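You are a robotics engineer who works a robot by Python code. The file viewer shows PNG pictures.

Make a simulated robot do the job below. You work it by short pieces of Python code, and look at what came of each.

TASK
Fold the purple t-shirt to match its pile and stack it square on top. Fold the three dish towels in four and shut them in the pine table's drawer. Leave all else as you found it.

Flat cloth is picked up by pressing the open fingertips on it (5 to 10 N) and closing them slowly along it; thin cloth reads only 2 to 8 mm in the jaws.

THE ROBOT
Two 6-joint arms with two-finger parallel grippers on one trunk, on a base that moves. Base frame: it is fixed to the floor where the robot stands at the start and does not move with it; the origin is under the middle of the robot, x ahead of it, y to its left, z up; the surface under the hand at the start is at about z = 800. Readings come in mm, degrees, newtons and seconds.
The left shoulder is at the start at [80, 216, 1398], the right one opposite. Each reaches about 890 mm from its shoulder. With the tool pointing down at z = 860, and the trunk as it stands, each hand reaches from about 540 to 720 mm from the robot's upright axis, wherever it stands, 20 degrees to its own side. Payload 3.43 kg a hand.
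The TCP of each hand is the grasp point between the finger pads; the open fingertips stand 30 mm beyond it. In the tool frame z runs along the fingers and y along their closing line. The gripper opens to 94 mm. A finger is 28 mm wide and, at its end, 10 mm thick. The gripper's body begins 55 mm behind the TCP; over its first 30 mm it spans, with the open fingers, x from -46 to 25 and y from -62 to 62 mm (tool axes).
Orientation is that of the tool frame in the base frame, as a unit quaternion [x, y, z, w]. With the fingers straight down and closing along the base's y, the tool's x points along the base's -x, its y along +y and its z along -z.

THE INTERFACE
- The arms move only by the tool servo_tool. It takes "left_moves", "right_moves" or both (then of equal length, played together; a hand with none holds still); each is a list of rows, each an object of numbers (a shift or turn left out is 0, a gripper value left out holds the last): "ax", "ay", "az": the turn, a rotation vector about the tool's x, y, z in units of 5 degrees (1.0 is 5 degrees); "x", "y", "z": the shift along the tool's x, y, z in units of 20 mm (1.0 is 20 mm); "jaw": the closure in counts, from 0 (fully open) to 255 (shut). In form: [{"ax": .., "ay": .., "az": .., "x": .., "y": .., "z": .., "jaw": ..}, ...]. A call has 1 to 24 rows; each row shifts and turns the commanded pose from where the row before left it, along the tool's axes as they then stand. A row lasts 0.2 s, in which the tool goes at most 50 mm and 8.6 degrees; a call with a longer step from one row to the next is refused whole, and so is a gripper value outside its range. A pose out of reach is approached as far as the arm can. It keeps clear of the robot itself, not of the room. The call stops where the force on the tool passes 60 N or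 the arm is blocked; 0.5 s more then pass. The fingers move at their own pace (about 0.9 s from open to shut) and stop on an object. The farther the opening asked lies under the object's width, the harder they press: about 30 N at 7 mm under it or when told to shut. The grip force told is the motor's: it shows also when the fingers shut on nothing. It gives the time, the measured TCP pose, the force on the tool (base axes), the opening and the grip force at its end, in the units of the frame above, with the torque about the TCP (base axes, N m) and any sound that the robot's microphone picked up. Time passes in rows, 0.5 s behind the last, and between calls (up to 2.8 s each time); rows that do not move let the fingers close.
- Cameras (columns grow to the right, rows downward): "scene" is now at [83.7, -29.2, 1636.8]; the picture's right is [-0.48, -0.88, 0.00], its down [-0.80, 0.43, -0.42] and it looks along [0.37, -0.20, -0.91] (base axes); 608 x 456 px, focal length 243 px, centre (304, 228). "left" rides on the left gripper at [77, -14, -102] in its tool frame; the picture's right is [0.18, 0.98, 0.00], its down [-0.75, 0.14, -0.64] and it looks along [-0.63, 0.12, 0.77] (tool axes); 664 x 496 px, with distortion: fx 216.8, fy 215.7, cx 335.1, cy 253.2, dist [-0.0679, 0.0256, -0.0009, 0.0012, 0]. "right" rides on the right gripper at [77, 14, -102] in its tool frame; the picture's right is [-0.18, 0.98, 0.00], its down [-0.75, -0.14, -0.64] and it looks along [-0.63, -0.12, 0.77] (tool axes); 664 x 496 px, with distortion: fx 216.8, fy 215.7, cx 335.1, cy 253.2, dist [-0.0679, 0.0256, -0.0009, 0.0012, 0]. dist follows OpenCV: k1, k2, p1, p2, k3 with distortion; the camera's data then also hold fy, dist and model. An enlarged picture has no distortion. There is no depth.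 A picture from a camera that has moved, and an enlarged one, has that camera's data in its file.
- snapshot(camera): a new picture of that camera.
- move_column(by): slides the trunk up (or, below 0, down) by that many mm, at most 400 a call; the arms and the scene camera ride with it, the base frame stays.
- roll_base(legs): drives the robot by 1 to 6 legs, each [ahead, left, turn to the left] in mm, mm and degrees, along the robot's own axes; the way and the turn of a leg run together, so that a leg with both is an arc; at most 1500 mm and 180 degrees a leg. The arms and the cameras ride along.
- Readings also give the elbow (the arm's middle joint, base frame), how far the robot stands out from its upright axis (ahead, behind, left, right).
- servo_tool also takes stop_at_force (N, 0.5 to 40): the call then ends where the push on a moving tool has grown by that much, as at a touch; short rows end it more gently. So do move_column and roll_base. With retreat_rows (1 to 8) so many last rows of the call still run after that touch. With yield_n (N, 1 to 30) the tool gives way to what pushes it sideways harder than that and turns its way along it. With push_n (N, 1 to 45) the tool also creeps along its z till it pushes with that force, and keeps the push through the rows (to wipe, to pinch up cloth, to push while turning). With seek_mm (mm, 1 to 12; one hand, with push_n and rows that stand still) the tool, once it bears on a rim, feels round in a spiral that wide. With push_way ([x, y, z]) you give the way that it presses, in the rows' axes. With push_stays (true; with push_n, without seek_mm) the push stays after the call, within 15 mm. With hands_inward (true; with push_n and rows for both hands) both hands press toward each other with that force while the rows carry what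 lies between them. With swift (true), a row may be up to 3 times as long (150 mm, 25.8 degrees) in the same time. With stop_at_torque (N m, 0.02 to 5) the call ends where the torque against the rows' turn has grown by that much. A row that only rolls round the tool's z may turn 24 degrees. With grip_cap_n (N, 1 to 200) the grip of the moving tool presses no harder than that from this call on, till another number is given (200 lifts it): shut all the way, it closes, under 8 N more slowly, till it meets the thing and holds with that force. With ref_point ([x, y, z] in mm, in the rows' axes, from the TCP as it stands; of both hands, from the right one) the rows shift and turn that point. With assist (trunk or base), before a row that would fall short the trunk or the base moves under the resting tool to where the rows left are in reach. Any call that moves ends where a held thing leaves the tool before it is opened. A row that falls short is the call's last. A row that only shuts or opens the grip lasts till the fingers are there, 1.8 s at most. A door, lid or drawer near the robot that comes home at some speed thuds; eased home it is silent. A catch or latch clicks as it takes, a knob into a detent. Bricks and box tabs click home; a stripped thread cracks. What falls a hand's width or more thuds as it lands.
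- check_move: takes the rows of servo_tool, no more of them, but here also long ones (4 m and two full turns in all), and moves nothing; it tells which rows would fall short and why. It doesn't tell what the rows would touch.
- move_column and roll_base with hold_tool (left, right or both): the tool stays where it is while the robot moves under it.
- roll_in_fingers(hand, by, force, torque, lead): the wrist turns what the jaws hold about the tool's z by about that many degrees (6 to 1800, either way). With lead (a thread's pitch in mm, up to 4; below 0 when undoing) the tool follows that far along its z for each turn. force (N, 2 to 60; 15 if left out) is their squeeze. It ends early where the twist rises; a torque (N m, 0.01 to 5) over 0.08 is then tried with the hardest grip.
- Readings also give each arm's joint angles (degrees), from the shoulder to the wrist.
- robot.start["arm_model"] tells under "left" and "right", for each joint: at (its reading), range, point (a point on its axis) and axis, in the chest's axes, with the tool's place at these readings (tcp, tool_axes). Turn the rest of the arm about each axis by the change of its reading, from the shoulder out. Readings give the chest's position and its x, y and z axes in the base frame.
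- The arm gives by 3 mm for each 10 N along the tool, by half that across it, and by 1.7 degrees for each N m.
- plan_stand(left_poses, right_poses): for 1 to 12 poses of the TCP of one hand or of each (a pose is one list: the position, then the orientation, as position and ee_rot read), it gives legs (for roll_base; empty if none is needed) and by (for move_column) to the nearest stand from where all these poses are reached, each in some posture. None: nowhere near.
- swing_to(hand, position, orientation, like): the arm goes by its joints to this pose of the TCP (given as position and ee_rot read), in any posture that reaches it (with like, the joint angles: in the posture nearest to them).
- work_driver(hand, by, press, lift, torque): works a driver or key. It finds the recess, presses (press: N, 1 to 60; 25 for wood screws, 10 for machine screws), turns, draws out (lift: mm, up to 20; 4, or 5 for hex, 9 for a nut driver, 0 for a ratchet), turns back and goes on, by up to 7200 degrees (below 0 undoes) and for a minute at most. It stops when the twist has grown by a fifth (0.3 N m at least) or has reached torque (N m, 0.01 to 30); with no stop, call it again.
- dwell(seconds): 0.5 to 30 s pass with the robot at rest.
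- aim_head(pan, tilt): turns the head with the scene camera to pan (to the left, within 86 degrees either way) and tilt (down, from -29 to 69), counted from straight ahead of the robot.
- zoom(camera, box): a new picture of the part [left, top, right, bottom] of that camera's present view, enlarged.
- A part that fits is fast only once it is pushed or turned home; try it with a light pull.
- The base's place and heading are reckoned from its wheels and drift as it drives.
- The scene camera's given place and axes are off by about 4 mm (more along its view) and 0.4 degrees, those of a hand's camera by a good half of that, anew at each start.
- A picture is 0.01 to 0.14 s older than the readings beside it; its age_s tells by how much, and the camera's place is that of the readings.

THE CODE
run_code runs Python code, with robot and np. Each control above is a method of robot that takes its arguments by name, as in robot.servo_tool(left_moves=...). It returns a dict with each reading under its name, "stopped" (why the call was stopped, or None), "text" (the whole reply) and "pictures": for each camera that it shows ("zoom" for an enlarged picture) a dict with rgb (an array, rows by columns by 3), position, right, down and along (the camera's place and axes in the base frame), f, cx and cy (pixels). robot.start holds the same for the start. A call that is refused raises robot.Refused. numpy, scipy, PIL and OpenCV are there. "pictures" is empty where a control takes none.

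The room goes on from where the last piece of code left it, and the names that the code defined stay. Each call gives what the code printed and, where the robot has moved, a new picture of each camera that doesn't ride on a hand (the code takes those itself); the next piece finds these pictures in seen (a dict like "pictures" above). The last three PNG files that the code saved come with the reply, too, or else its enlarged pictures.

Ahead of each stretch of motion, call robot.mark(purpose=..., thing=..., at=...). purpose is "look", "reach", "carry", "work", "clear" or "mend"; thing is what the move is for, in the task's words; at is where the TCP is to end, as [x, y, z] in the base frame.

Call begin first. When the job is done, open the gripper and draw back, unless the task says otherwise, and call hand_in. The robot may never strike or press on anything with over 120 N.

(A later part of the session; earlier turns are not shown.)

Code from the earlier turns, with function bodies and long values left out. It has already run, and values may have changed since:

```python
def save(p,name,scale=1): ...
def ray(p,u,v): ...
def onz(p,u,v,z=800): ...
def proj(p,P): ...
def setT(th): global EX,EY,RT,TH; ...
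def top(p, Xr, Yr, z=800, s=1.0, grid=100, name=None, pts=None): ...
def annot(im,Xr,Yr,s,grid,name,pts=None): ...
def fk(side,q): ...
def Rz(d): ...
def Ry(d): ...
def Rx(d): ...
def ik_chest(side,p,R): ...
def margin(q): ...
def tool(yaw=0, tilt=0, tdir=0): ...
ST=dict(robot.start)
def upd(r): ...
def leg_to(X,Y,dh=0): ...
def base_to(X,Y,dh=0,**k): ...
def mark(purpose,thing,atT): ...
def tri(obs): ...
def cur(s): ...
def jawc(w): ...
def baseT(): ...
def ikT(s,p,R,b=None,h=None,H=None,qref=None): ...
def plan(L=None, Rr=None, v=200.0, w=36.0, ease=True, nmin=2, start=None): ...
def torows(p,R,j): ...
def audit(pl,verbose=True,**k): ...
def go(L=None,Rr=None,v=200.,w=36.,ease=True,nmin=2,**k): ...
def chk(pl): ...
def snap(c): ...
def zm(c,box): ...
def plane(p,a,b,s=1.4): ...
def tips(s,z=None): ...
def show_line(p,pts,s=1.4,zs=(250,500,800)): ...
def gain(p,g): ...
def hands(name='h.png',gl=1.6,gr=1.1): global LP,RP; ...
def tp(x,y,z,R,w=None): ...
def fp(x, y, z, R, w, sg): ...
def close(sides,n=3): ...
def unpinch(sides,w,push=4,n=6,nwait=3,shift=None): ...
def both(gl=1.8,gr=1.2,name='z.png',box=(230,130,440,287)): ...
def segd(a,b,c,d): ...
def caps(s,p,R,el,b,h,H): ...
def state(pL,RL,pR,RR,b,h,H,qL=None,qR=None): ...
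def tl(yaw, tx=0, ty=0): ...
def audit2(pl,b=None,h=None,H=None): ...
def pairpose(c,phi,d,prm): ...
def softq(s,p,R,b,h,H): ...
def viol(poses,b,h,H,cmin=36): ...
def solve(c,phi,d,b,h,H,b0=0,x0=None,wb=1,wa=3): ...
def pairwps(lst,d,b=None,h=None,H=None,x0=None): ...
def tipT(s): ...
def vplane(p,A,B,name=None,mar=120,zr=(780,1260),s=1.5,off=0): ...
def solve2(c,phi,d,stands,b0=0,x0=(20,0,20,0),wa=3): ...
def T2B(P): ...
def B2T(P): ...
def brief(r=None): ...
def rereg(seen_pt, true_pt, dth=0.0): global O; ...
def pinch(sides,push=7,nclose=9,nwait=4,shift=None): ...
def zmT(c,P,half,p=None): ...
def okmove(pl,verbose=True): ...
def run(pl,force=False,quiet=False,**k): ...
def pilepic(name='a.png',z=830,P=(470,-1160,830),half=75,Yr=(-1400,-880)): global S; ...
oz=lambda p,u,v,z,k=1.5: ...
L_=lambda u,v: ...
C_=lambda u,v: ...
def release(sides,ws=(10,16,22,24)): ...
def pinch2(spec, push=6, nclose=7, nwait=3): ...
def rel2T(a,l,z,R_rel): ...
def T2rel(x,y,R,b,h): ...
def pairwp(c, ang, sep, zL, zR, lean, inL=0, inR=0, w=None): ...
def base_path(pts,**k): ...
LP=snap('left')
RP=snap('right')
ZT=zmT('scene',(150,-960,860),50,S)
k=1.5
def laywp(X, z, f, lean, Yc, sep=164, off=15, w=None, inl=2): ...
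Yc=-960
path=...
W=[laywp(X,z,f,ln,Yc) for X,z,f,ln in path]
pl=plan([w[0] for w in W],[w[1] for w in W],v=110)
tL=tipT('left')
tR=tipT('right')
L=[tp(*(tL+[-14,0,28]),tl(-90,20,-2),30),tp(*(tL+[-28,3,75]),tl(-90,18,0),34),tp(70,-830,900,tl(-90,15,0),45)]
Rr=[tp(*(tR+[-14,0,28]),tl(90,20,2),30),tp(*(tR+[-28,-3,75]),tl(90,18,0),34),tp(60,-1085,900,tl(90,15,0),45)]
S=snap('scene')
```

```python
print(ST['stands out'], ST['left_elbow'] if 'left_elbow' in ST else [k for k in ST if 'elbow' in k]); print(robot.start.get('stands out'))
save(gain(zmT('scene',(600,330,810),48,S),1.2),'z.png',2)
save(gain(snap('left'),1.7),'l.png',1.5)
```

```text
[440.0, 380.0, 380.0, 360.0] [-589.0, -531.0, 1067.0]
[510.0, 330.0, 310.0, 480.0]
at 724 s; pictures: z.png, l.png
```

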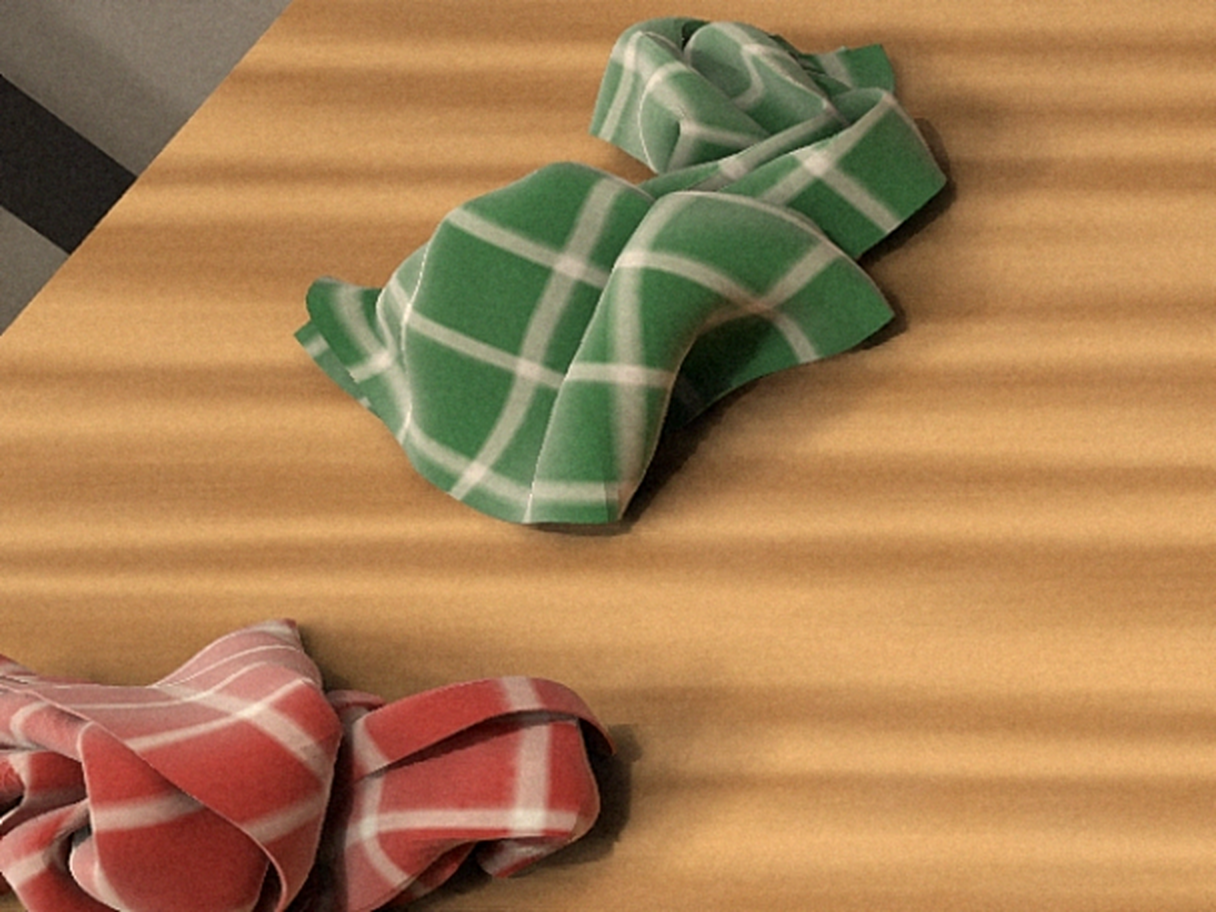

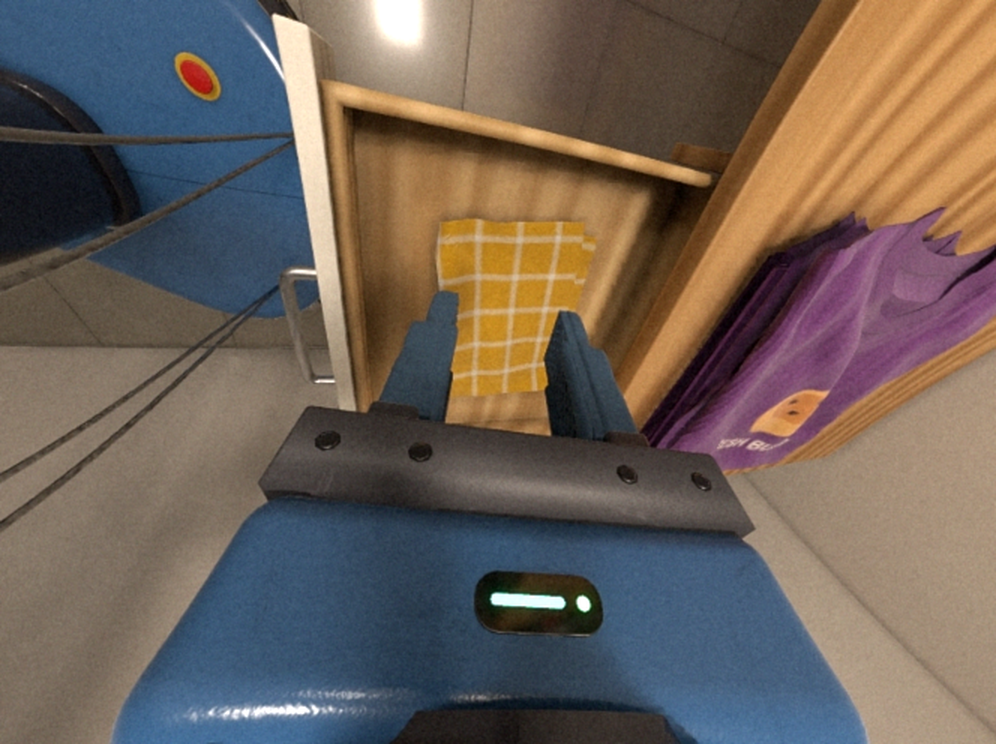

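```python
mark('reach','the red dish towel',[330,190,930])
r=base_path([(-335,-520,0),(-70,320,0)]); brief(r)
S=snap('scene'); ZRd=zmT('scene',(450,330,820),55,S); save(gain(ZRd,1.15),'z.png',2); hands('h.png',1.8,1.2)
```

```text
t 731.1 stopped None base [-72.1 323.9] 0.5 H 1430.2
  left tip [335.3 443.1 899.3] F [ 0.2  0.4 -1.1] w 44.1 gf 0.0 q [-21 -11   0 118  -6 -93 -68]
  right tip [334.6 186.7 899.2] F [ 0.9 -1.8  1.2] w 44.1 gf 0.1 q [-16 -12   0 120  -4 -92 -77]
at 731 s; pictures: scene, z.png, h.png
```

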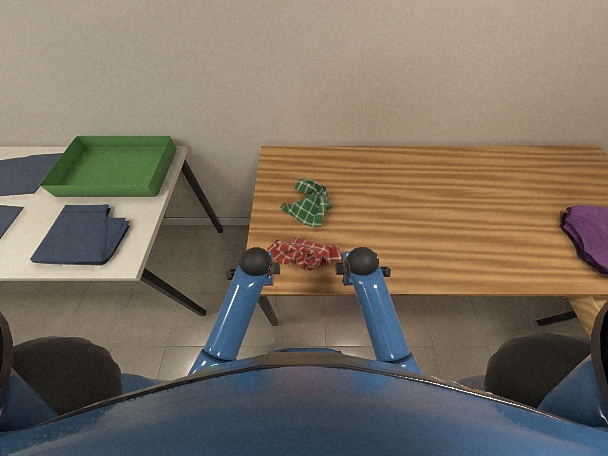

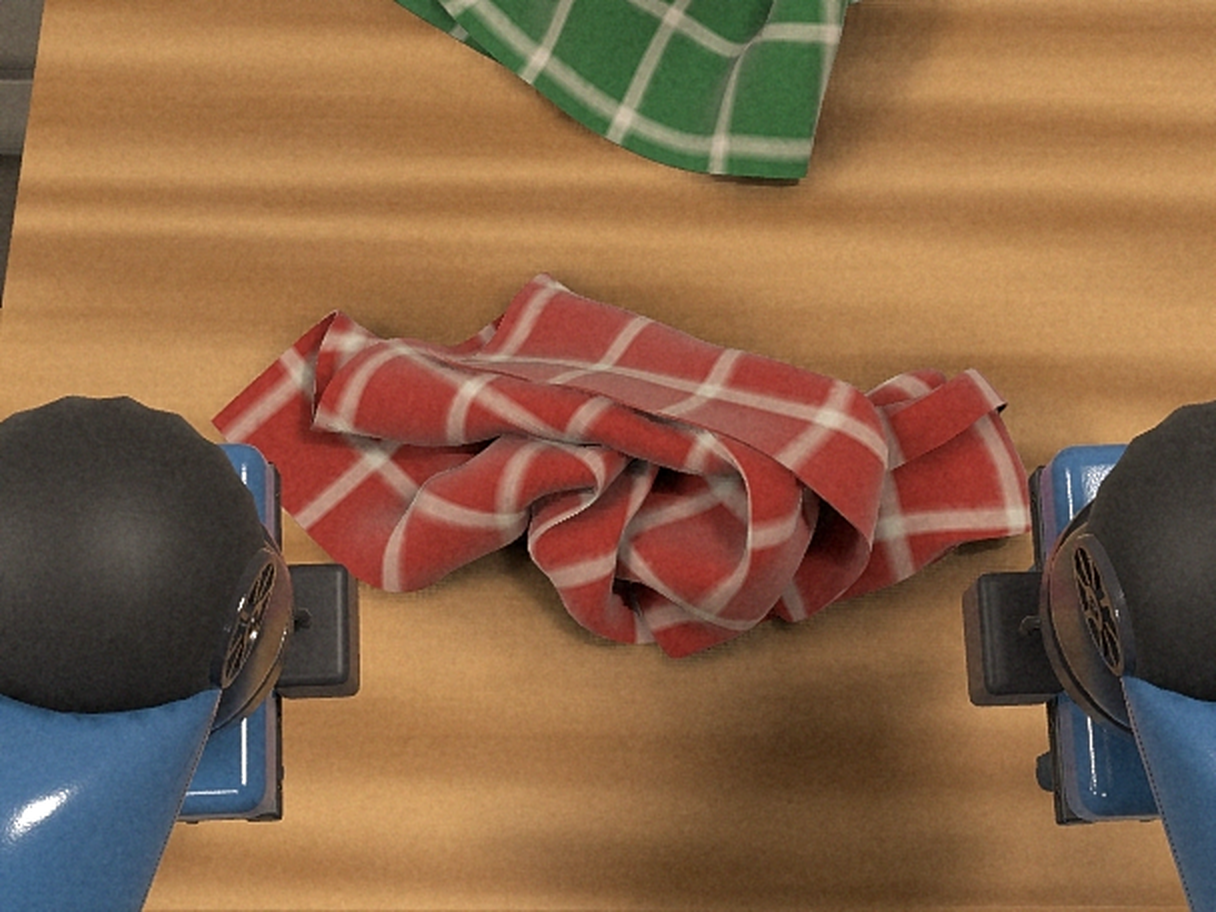

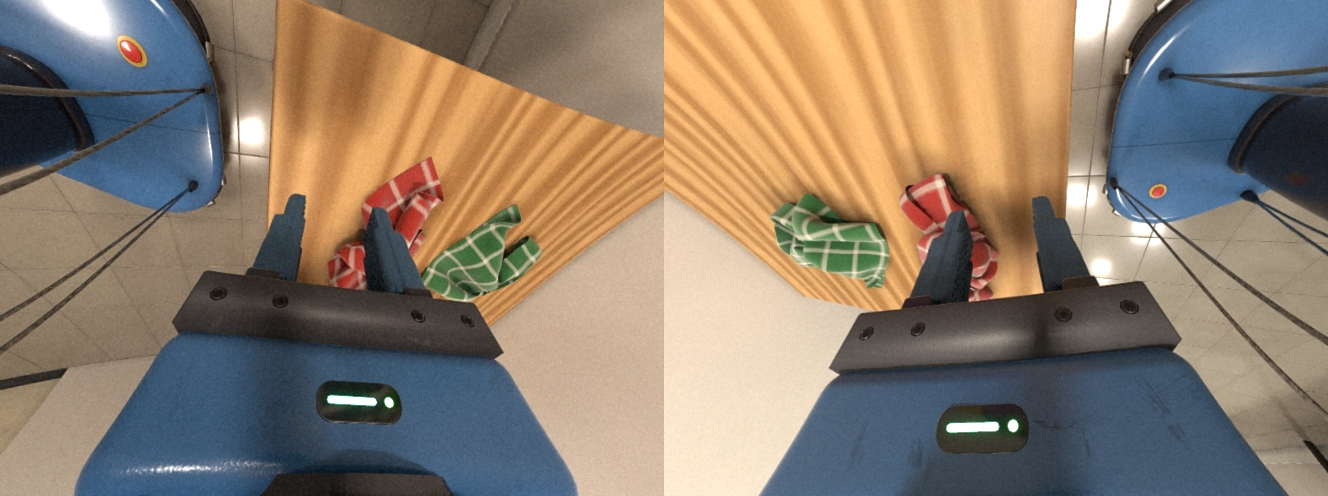

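```python
A1=zm('scene',(262,228,312,266)); save(gain(A1,1.3),'a1.png',2)
A2=zm('left',(350,145,470,235)); save(gain(A2,1.7),'a2.png',1.8)
A3=zm('right',(210,160,330,250)); save(gain(A3,1.2),'a3.png',1.8)
print(oz(S,5*0+250,293,800,1),oz(S,560,295,800,1))
```

```text
[297. 523. 800.] [ 294. -601.  800.]
at 731 s; pictures: a1.png, a2.png, a3.png
```

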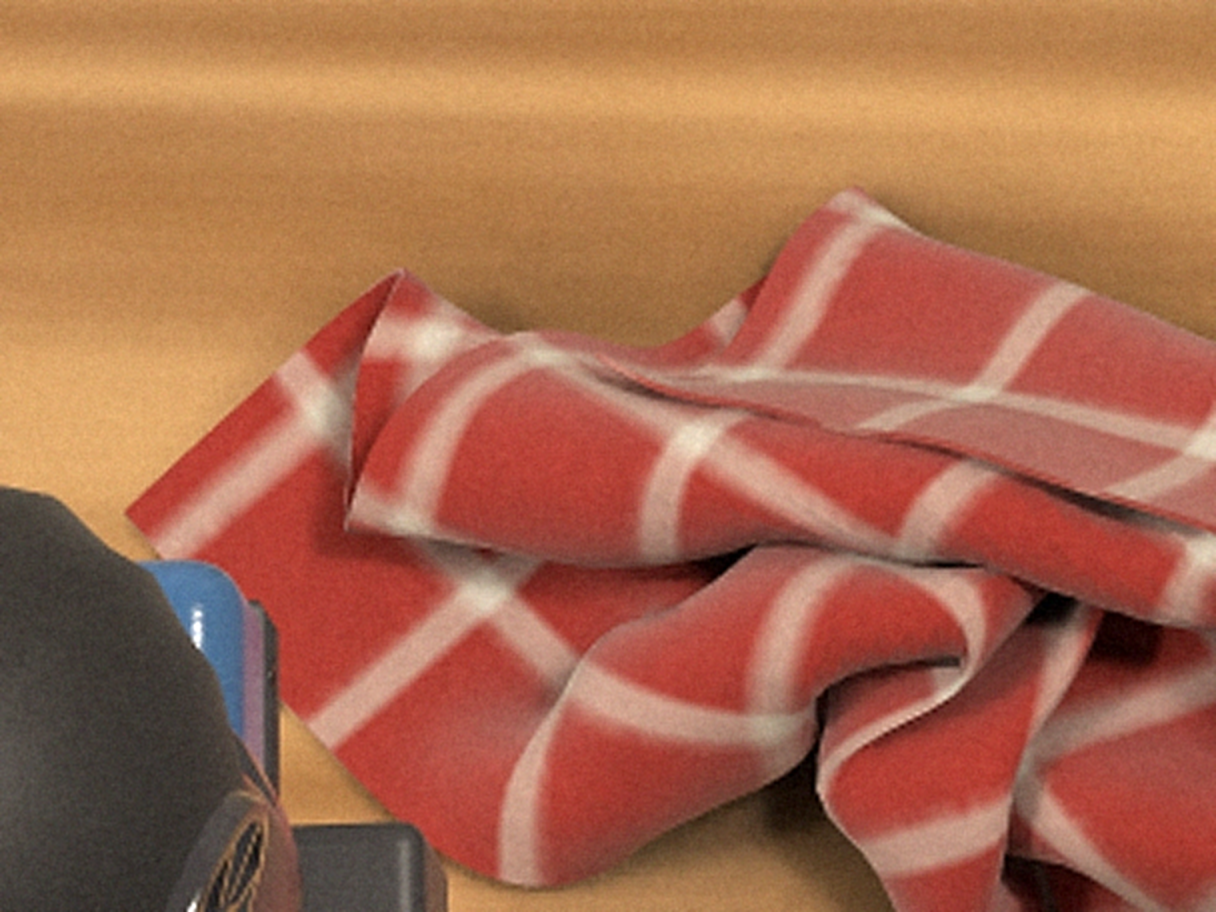

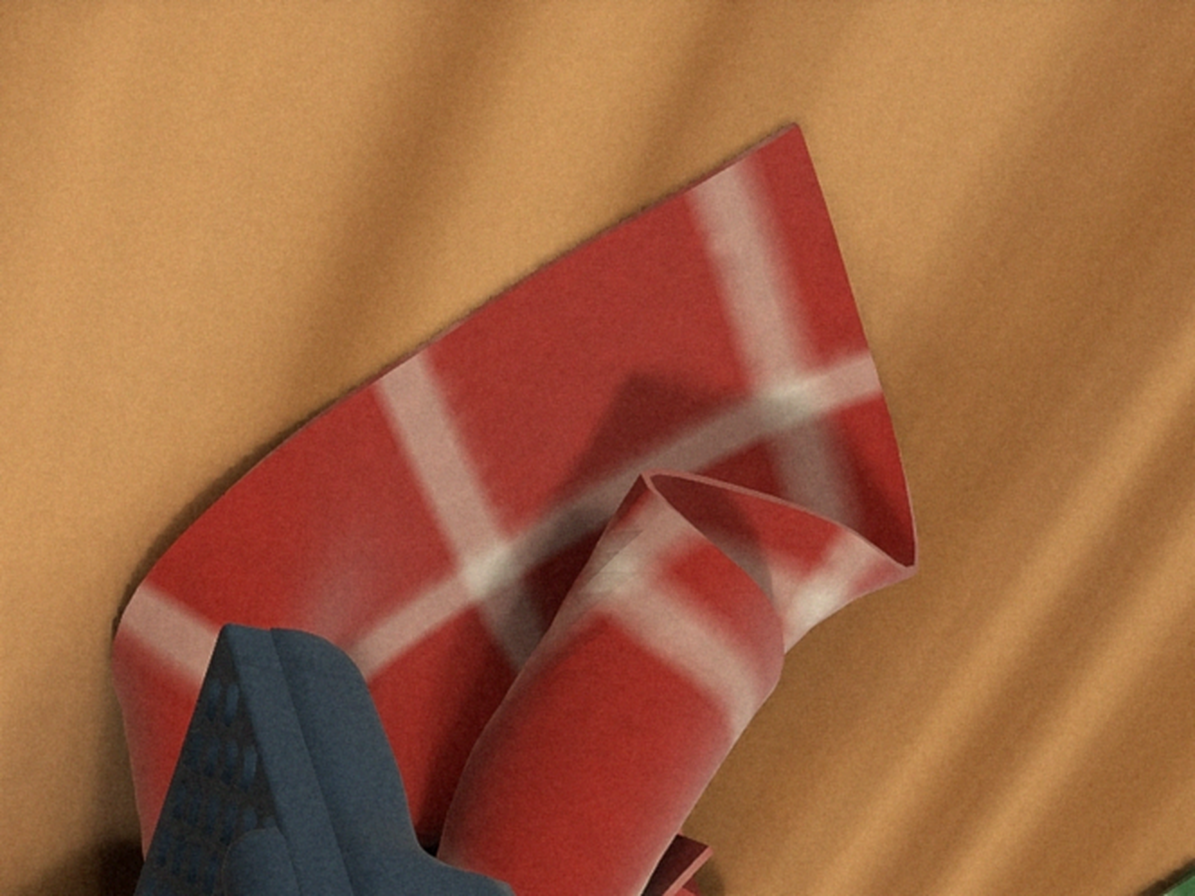

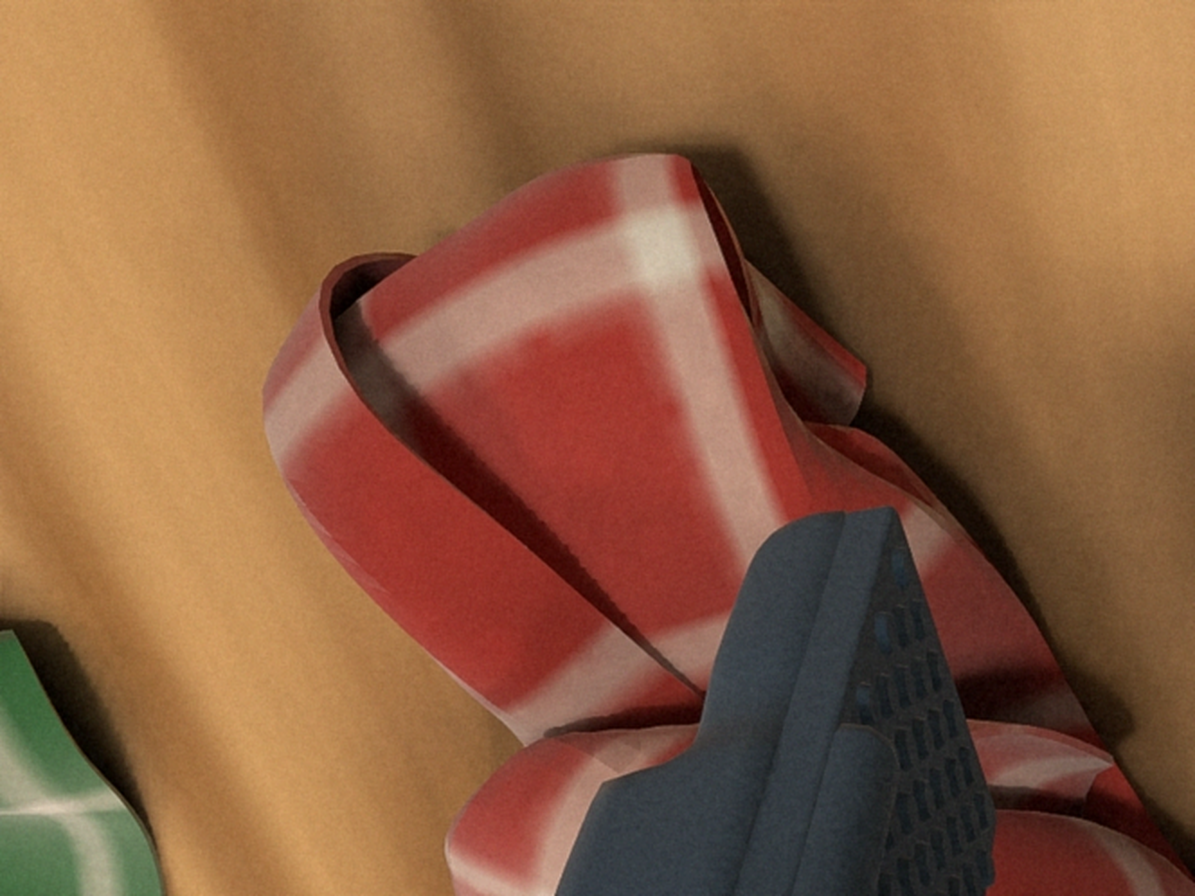

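```python
A4=zm('scene',(282,232,332,270)); save(gain(A4,1.4),'a1.png',2)
A5=zm('left',(380,185,470,290)); save(gain(A5,1.7),'a2.png',1.6)
A6=zm('right',(240,205,350,305)); save(gain(A6,1.3),'a3.png',1.6)
```

```text
at 731 s; pictures: a1.png, a2.png, a3.png
```

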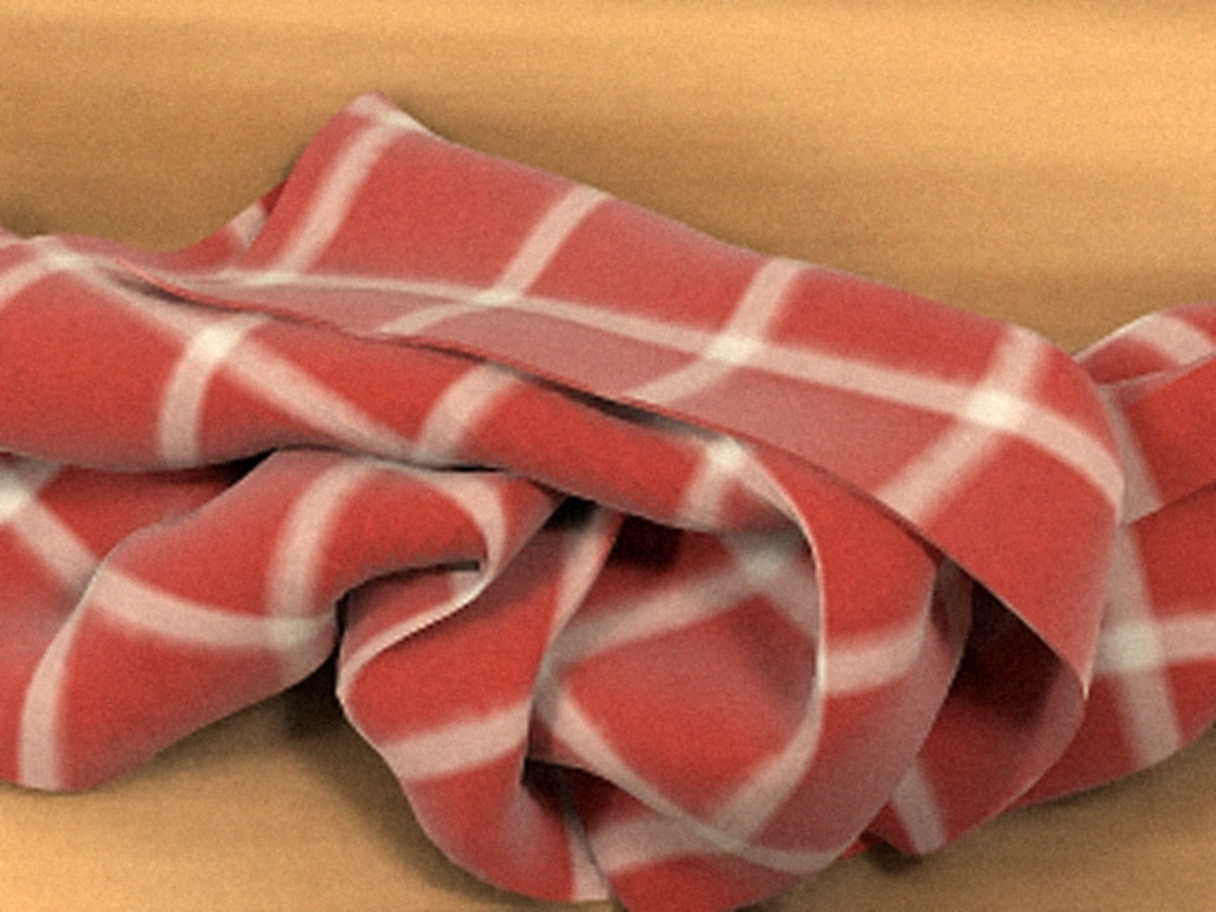

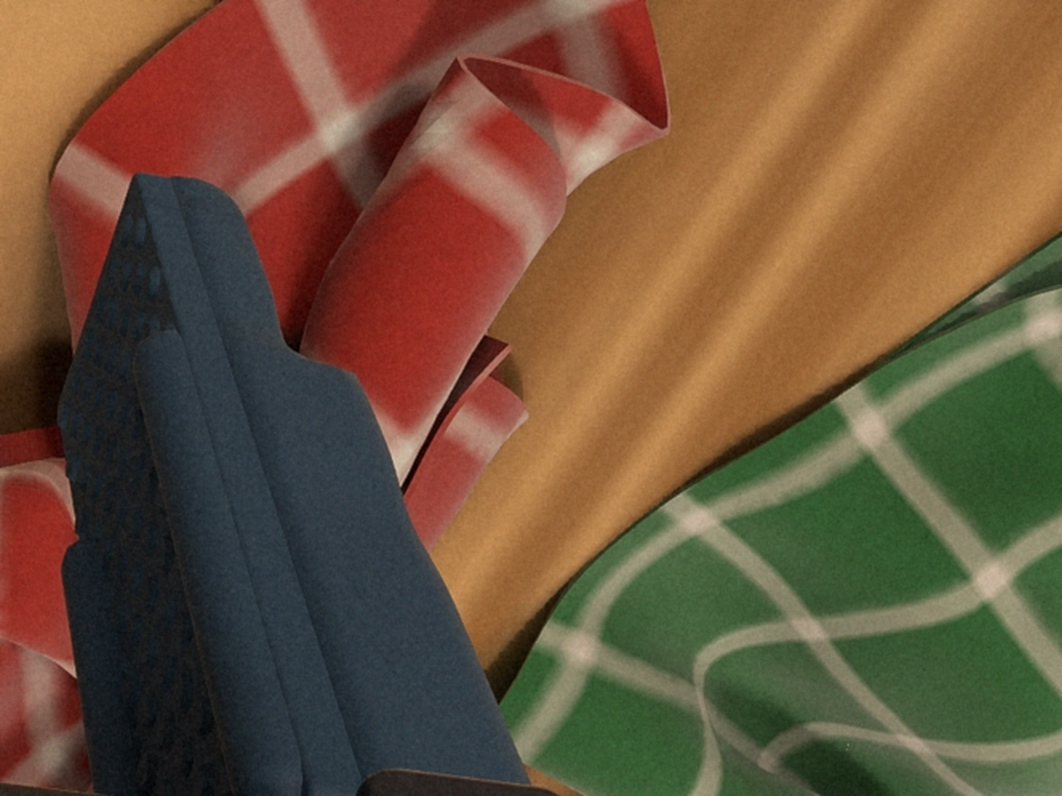

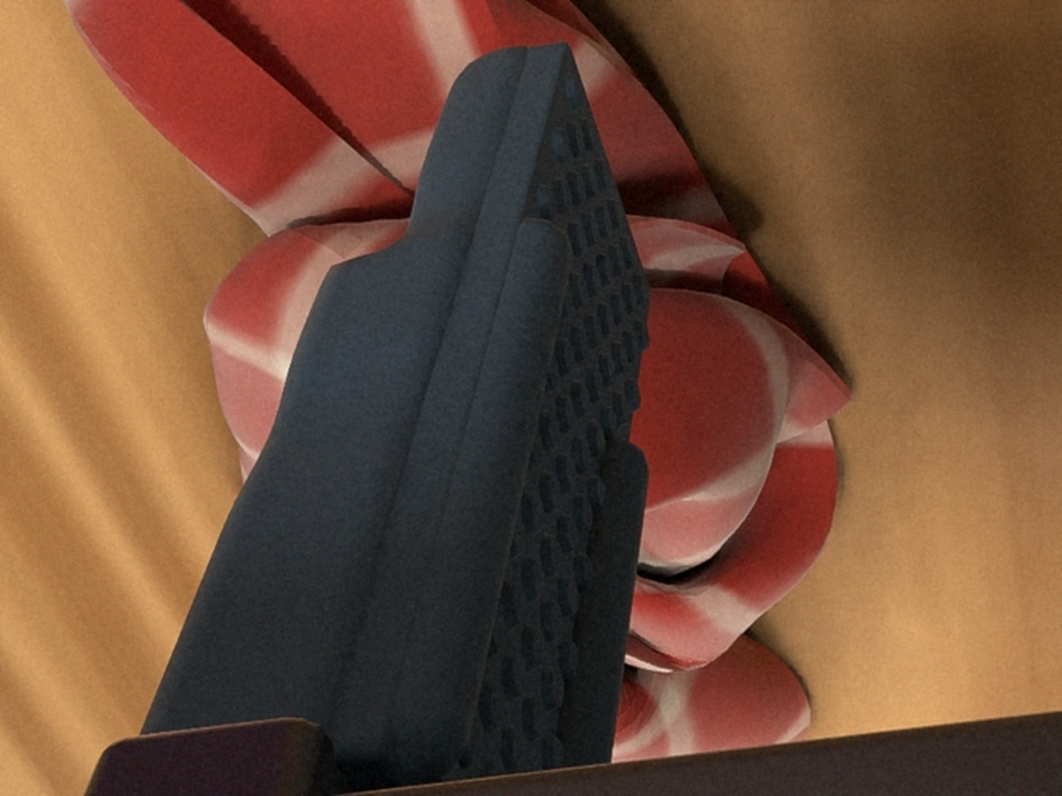

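```python
print('C1',tri([(A1,127/2,515/2),(A2,798/1.8,124/1.8)]))
print('roll tip',tri([(A1,347/2,527/2),(A2,645/1.8,474/1.8)]))
print('fold1',tri([(A1,401/2,268/2),(A2,915/1.8,570/1.8)]))
print('long edge',oz(A2,798,124,802,1.8),oz(A2,400,362,802,1.8),oz(A2,145,582,803,1.8),'short',oz(A2,872,370,802,1.8))
top(gain(LP,1.6),(350,560),(330,540),802,3.5,25,'t1.png')
```

```text
C1 (array([472. , 475.7, 803.8]), [0.3, 0.3])
roll tip (array([462.8, 437. , 817.4]), [0.4, 0.4])
fold1 (array([509. , 430.1, 821.2]), [1.1, 1.1])
long edge [473. 475. 802.] [433. 441. 802.] [408. 409. 803.] short [503. 448. 802.]
at 731 s; pictures: t1.png
```

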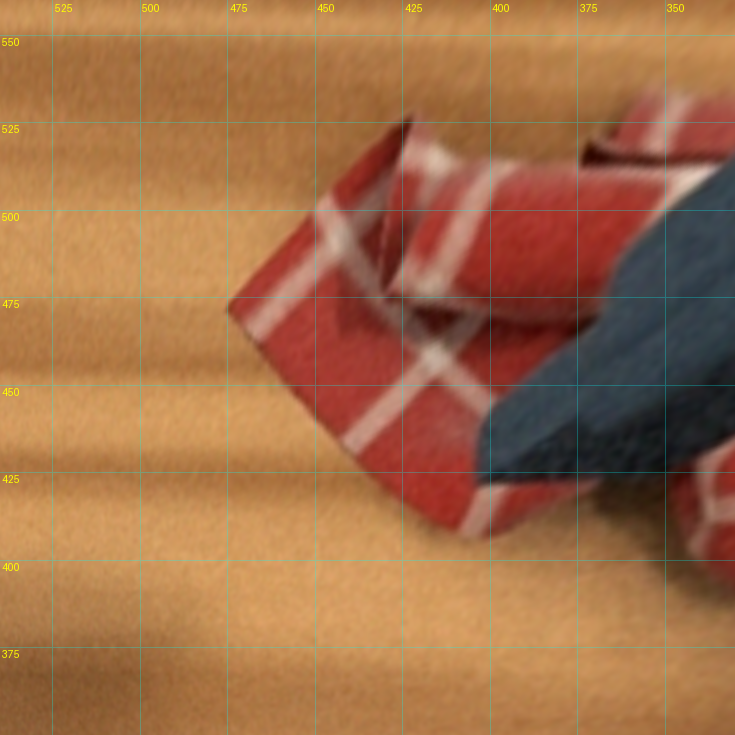

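```python
RL=tl(-49.5)
mark('reach','the red dish towel',[454,452,832])
r=go([tp(425,452,875,tl(-60,5,0),50),tp(454,452.5,835,RL,50),tp(454,452.5,806,RL,50)],None,v=160,quiet=True)
r=pinch(['left'],push=7,nclose=9,nwait=3)
LP=snap('left'); save(gain(zm('left',(230,120,450,285)),1.8),'z.png',1.5); S=snap('scene'); save(gain(zmT('scene',(450,400,820),45,S),1.2),'z2.png',1.5)
```

```text
t 737.8 stopped None base [-72.  324.3] 0.5 H 1430.2
  left tip [454.5 453.  801.5] F [0.2 1.5 7.1] w 2.4 gf 30.3 q [-12  17   0  70   0 -86 -38]
  right tip [334.1 187.9 899.8] F [ 0.5 -1.   1. ] w 44.1 gf 0.0 q [-16 -12   0 120  -4 -92 -77]
at 738 s; pictures: scene, z.png, z2.png
```

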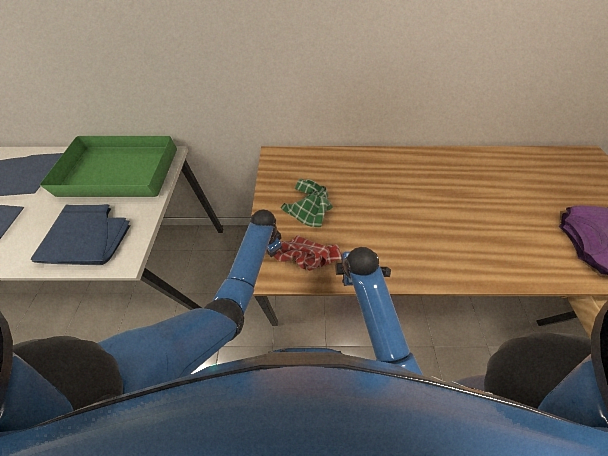

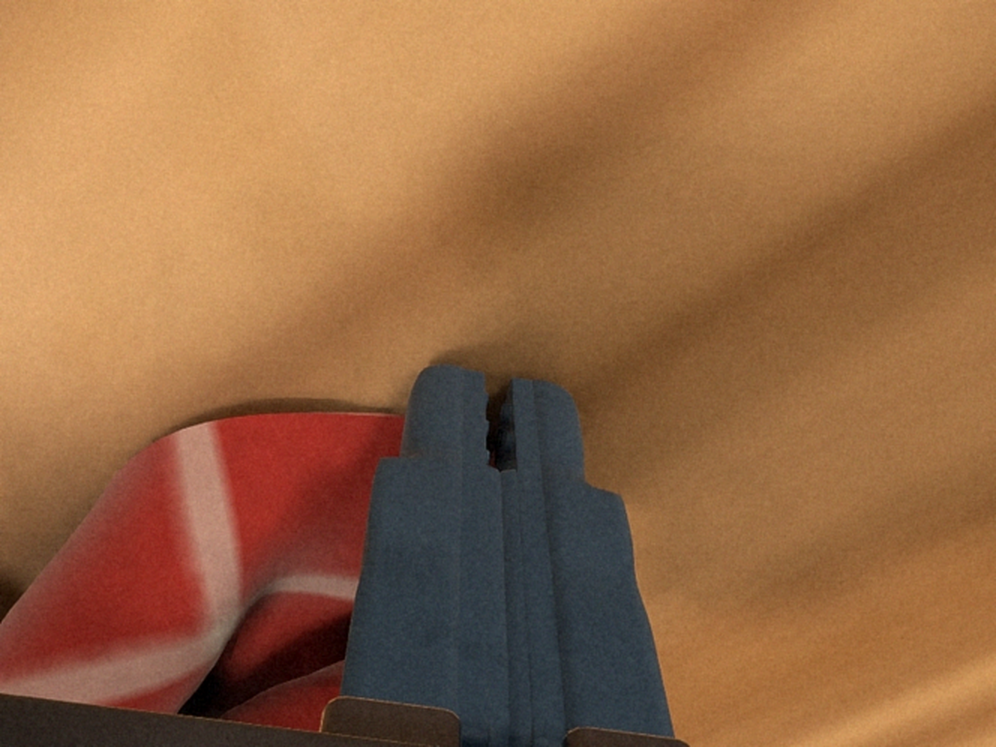

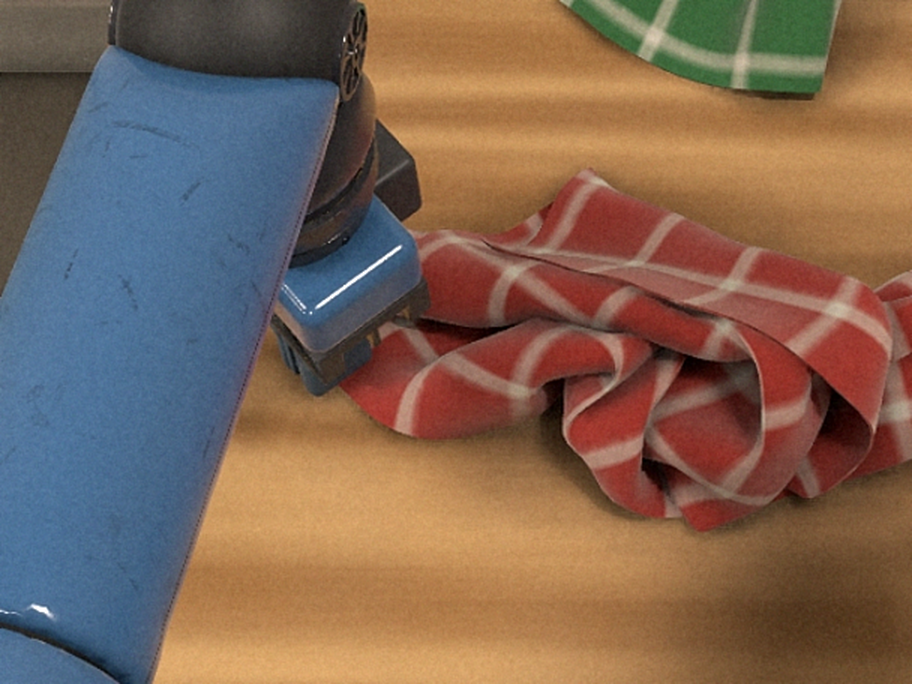

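```python
mark('work','the red dish towel',[450,400,1160])
L=[tp(452,450,880,tl(-55,4,0)),tp(452,425,1010,tl(-75,22,0)),tp(455,400,1140,tl(-90,42,0))]
Rr=[tp(335,160,905,tl(90,16,0),50),tp(340,110,925,tl(90,20,8),60),tp(350,80,940,tl(90,22,18),65)]
pl=plan(L,Rr,v=170); audit(pl); audit2(pl)
r=run(pl)
S=snap('scene'); save(gain(zmT('scene',(440,350,950),85,S),1.2),'z2.png',1.5); hands('h.png',1.8,1.2)
```

```text
audit left rows 11 margin (np.float64(10.9), 9, array([ -23.,   10.,    0.,  127.,  -14., -104.,  -68.])) elbow z 1078 jump 8 end q [ -26.   11.    0.  132.  -17. -104.  -75.]
 audit right rows 11 margin (np.float64(19.4), 11, array([  22.,  -12.,    0.,  123.,   25.,  -96., -106.])) elbow z 1068 jump 5 end q [  22.  -12.    0.  123.   25.  -96. -106.]
 clearance [190, 188, 188, 193, 202, 214, 227, 240, 254, 269, 279, 277]
t 740.7 stopped None base [-72.  324.3] 0.5 H 1430.2
  left tip [ 456.4  399.2 1136.9] F [-0.2  1.1 -1.6] w 2.4 gf 29.9 q [ -26   11    0  132  -18 -104  -74]
  right tip [350.2  80.1 939.7] F [-0.9 -3.   1.4] w 65.1 gf 0.0 q [  22  -12    0  123   24  -96 -106]
  err left [ 1.6 -0.8 -2.9] 0.6
  err right [ 0.4  0.2 -0.2] 0.5
at 742 s; pictures: scene, z2.png, h.png
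```

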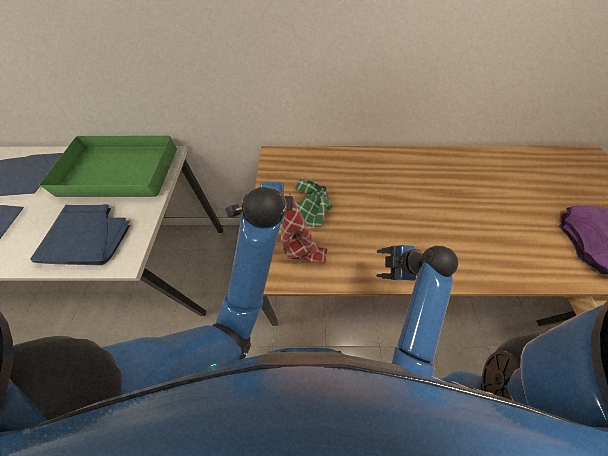

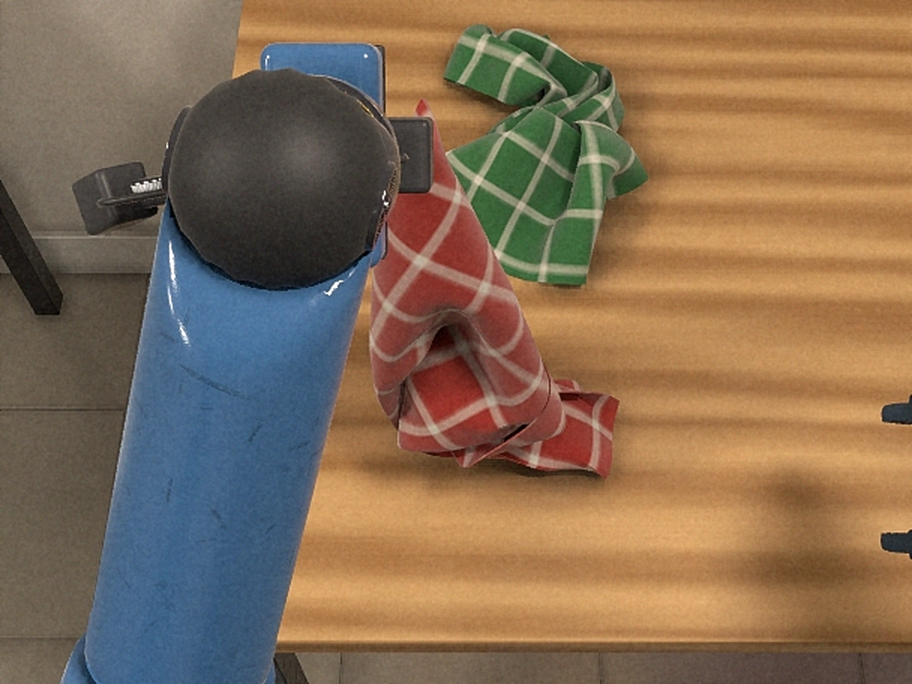

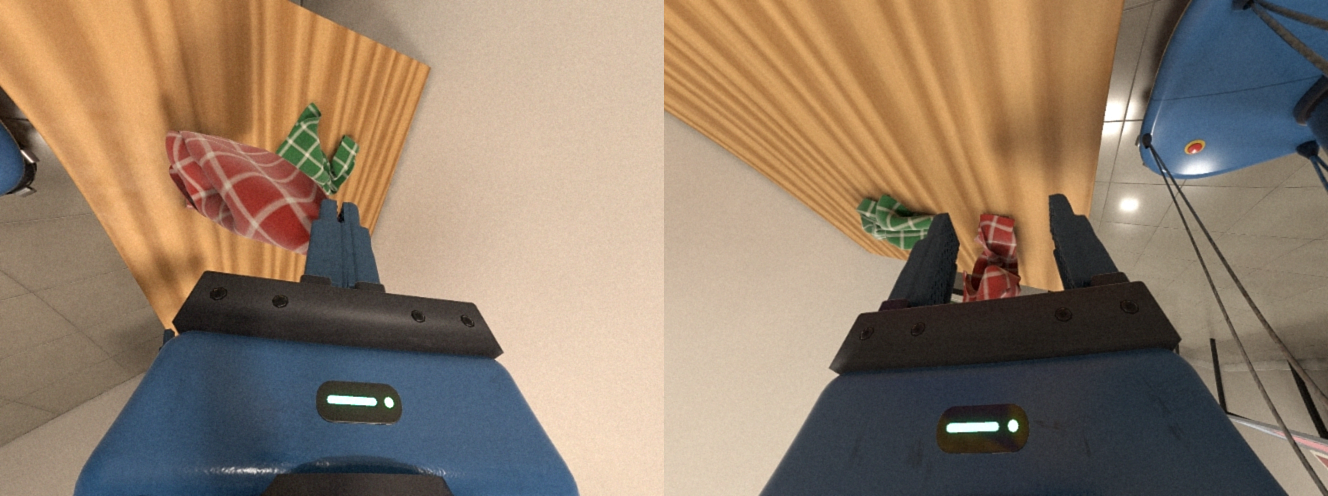

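```python
A1=zm('scene',(268,215,338,268)); save(gain(A1,1.4),'a1.png',2)
A2=zm('left',(150,110,340,252)); save(gain(A2,1.7),'a2.png',1.6)
A3=zm('right',(270,205,400,305)); save(gain(A3,1.5),'a3.png',1.6)
```

```text
at 743 s; pictures: a1.png, a2.png, a3.png
```

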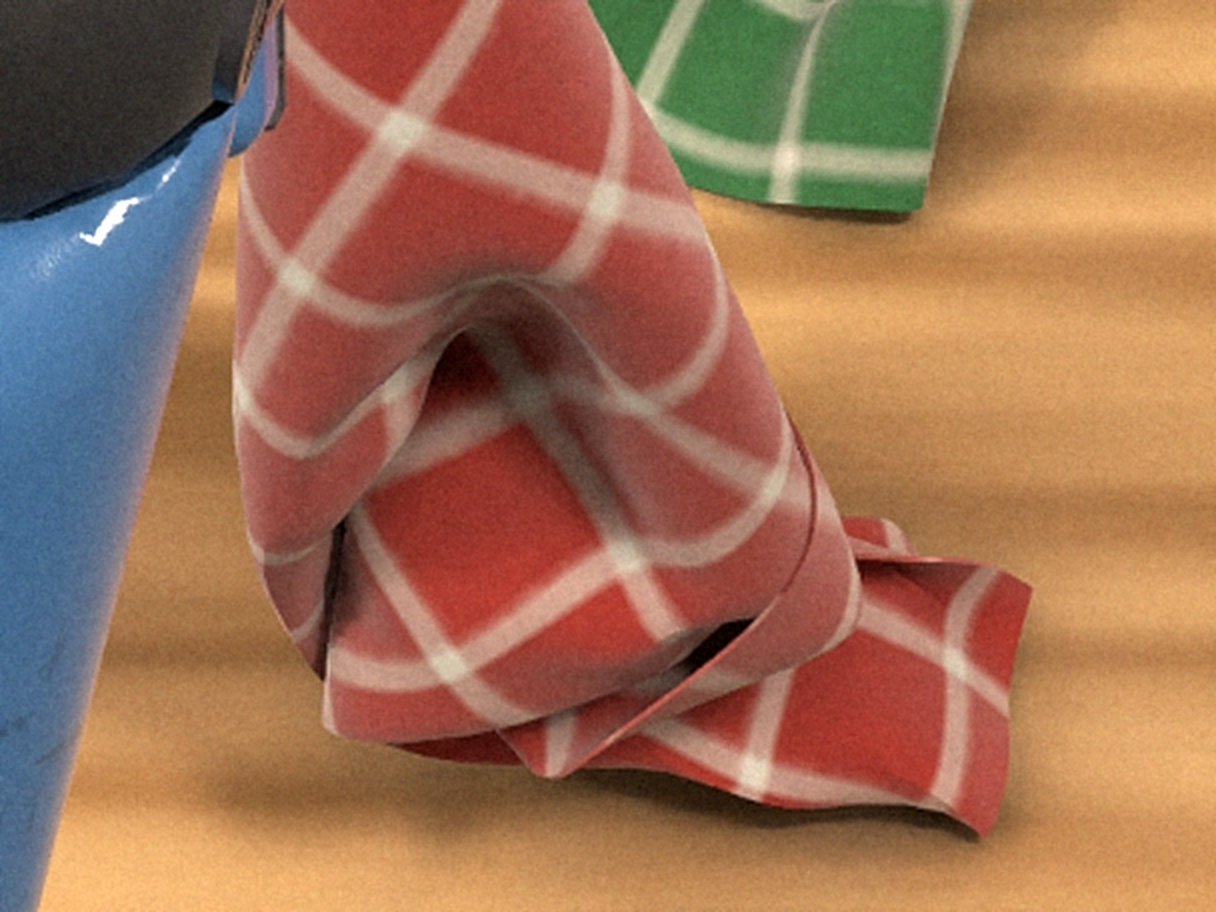

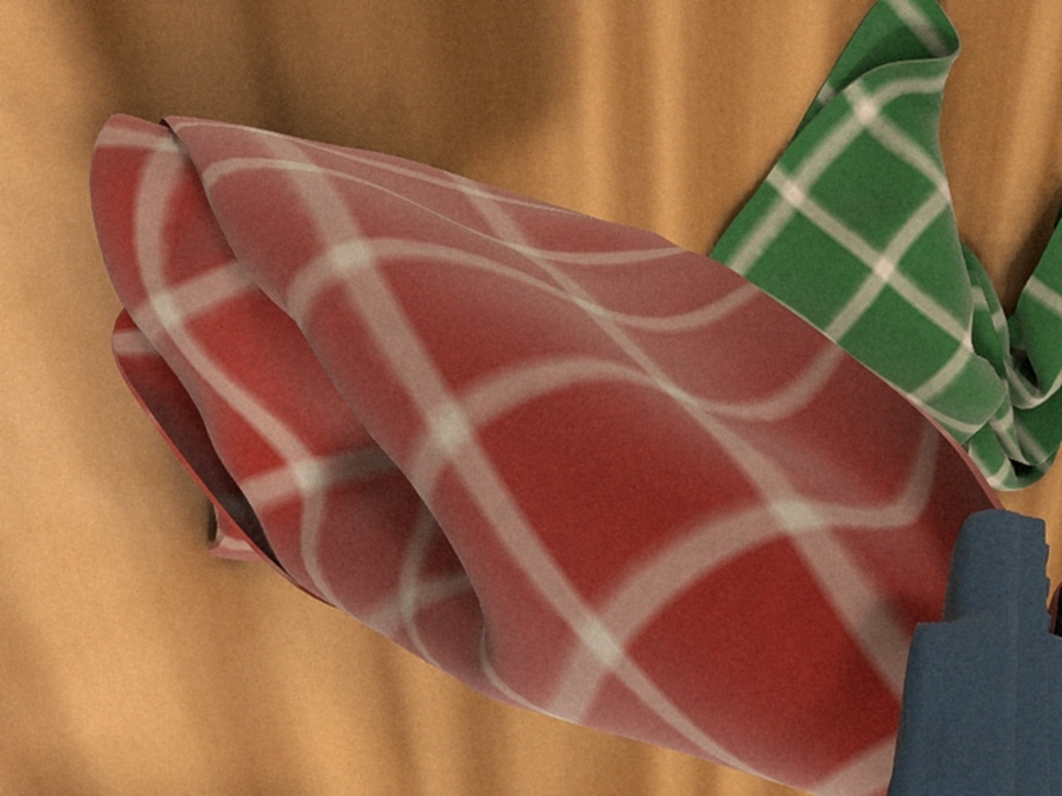

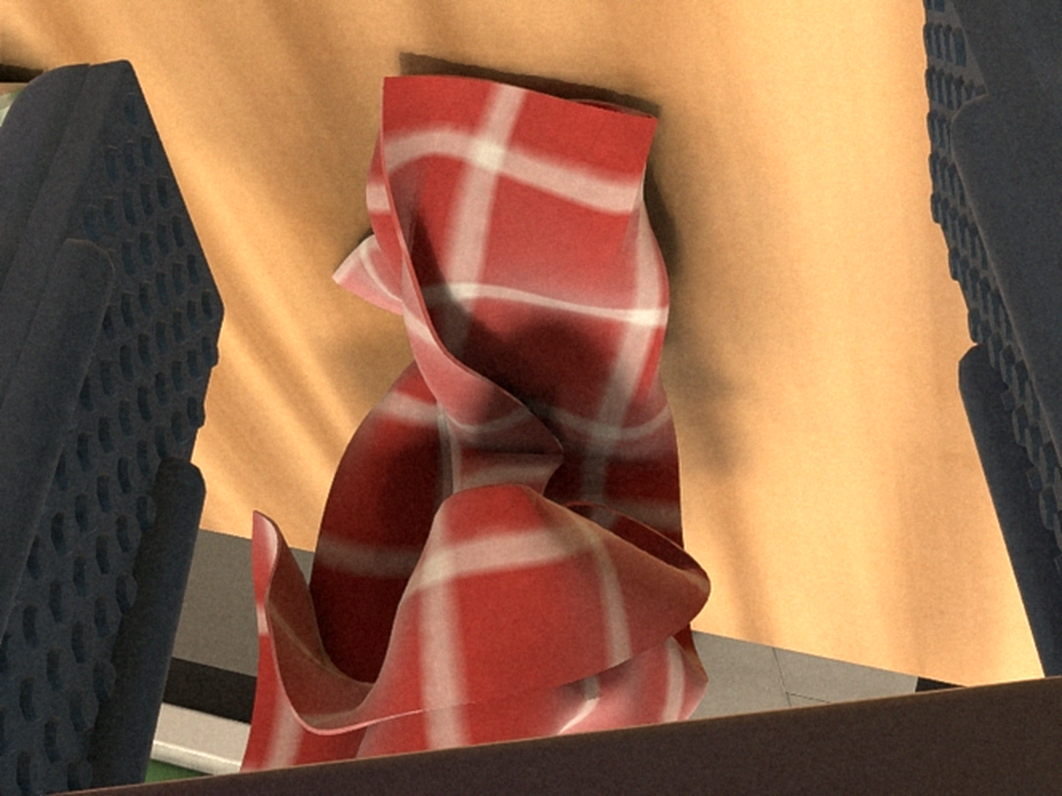

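```python
mark('carry','the red dish towel',[175,-150,1160])
r=base_to(-360,-230,0); brief(r)
S=snap('scene'); t=tipT('left'); A1=zmT('scene',t-[0,20,280],70,S); save(gain(A1,1.3),'a1.png',2); hands('h.png',1.8,1.3)
```

```text
t 747.4 stopped None base [-367.5 -222.2] -0.4 H 1430.2
  left tip [ 157.8 -157.8 1136.5] F [-0.1  0.3 -0.7] w 2.4 gf 30.6 q [ -26   11    0  132  -17 -104  -74]
  right tip [  47.4 -475.8  939.8] F [-0.5 -2.3  1. ] w 65.1 gf 0.0 q [  22  -12    0  123   24  -96 -106]
at 749 s; pictures: scene, a1.png, h.png
```

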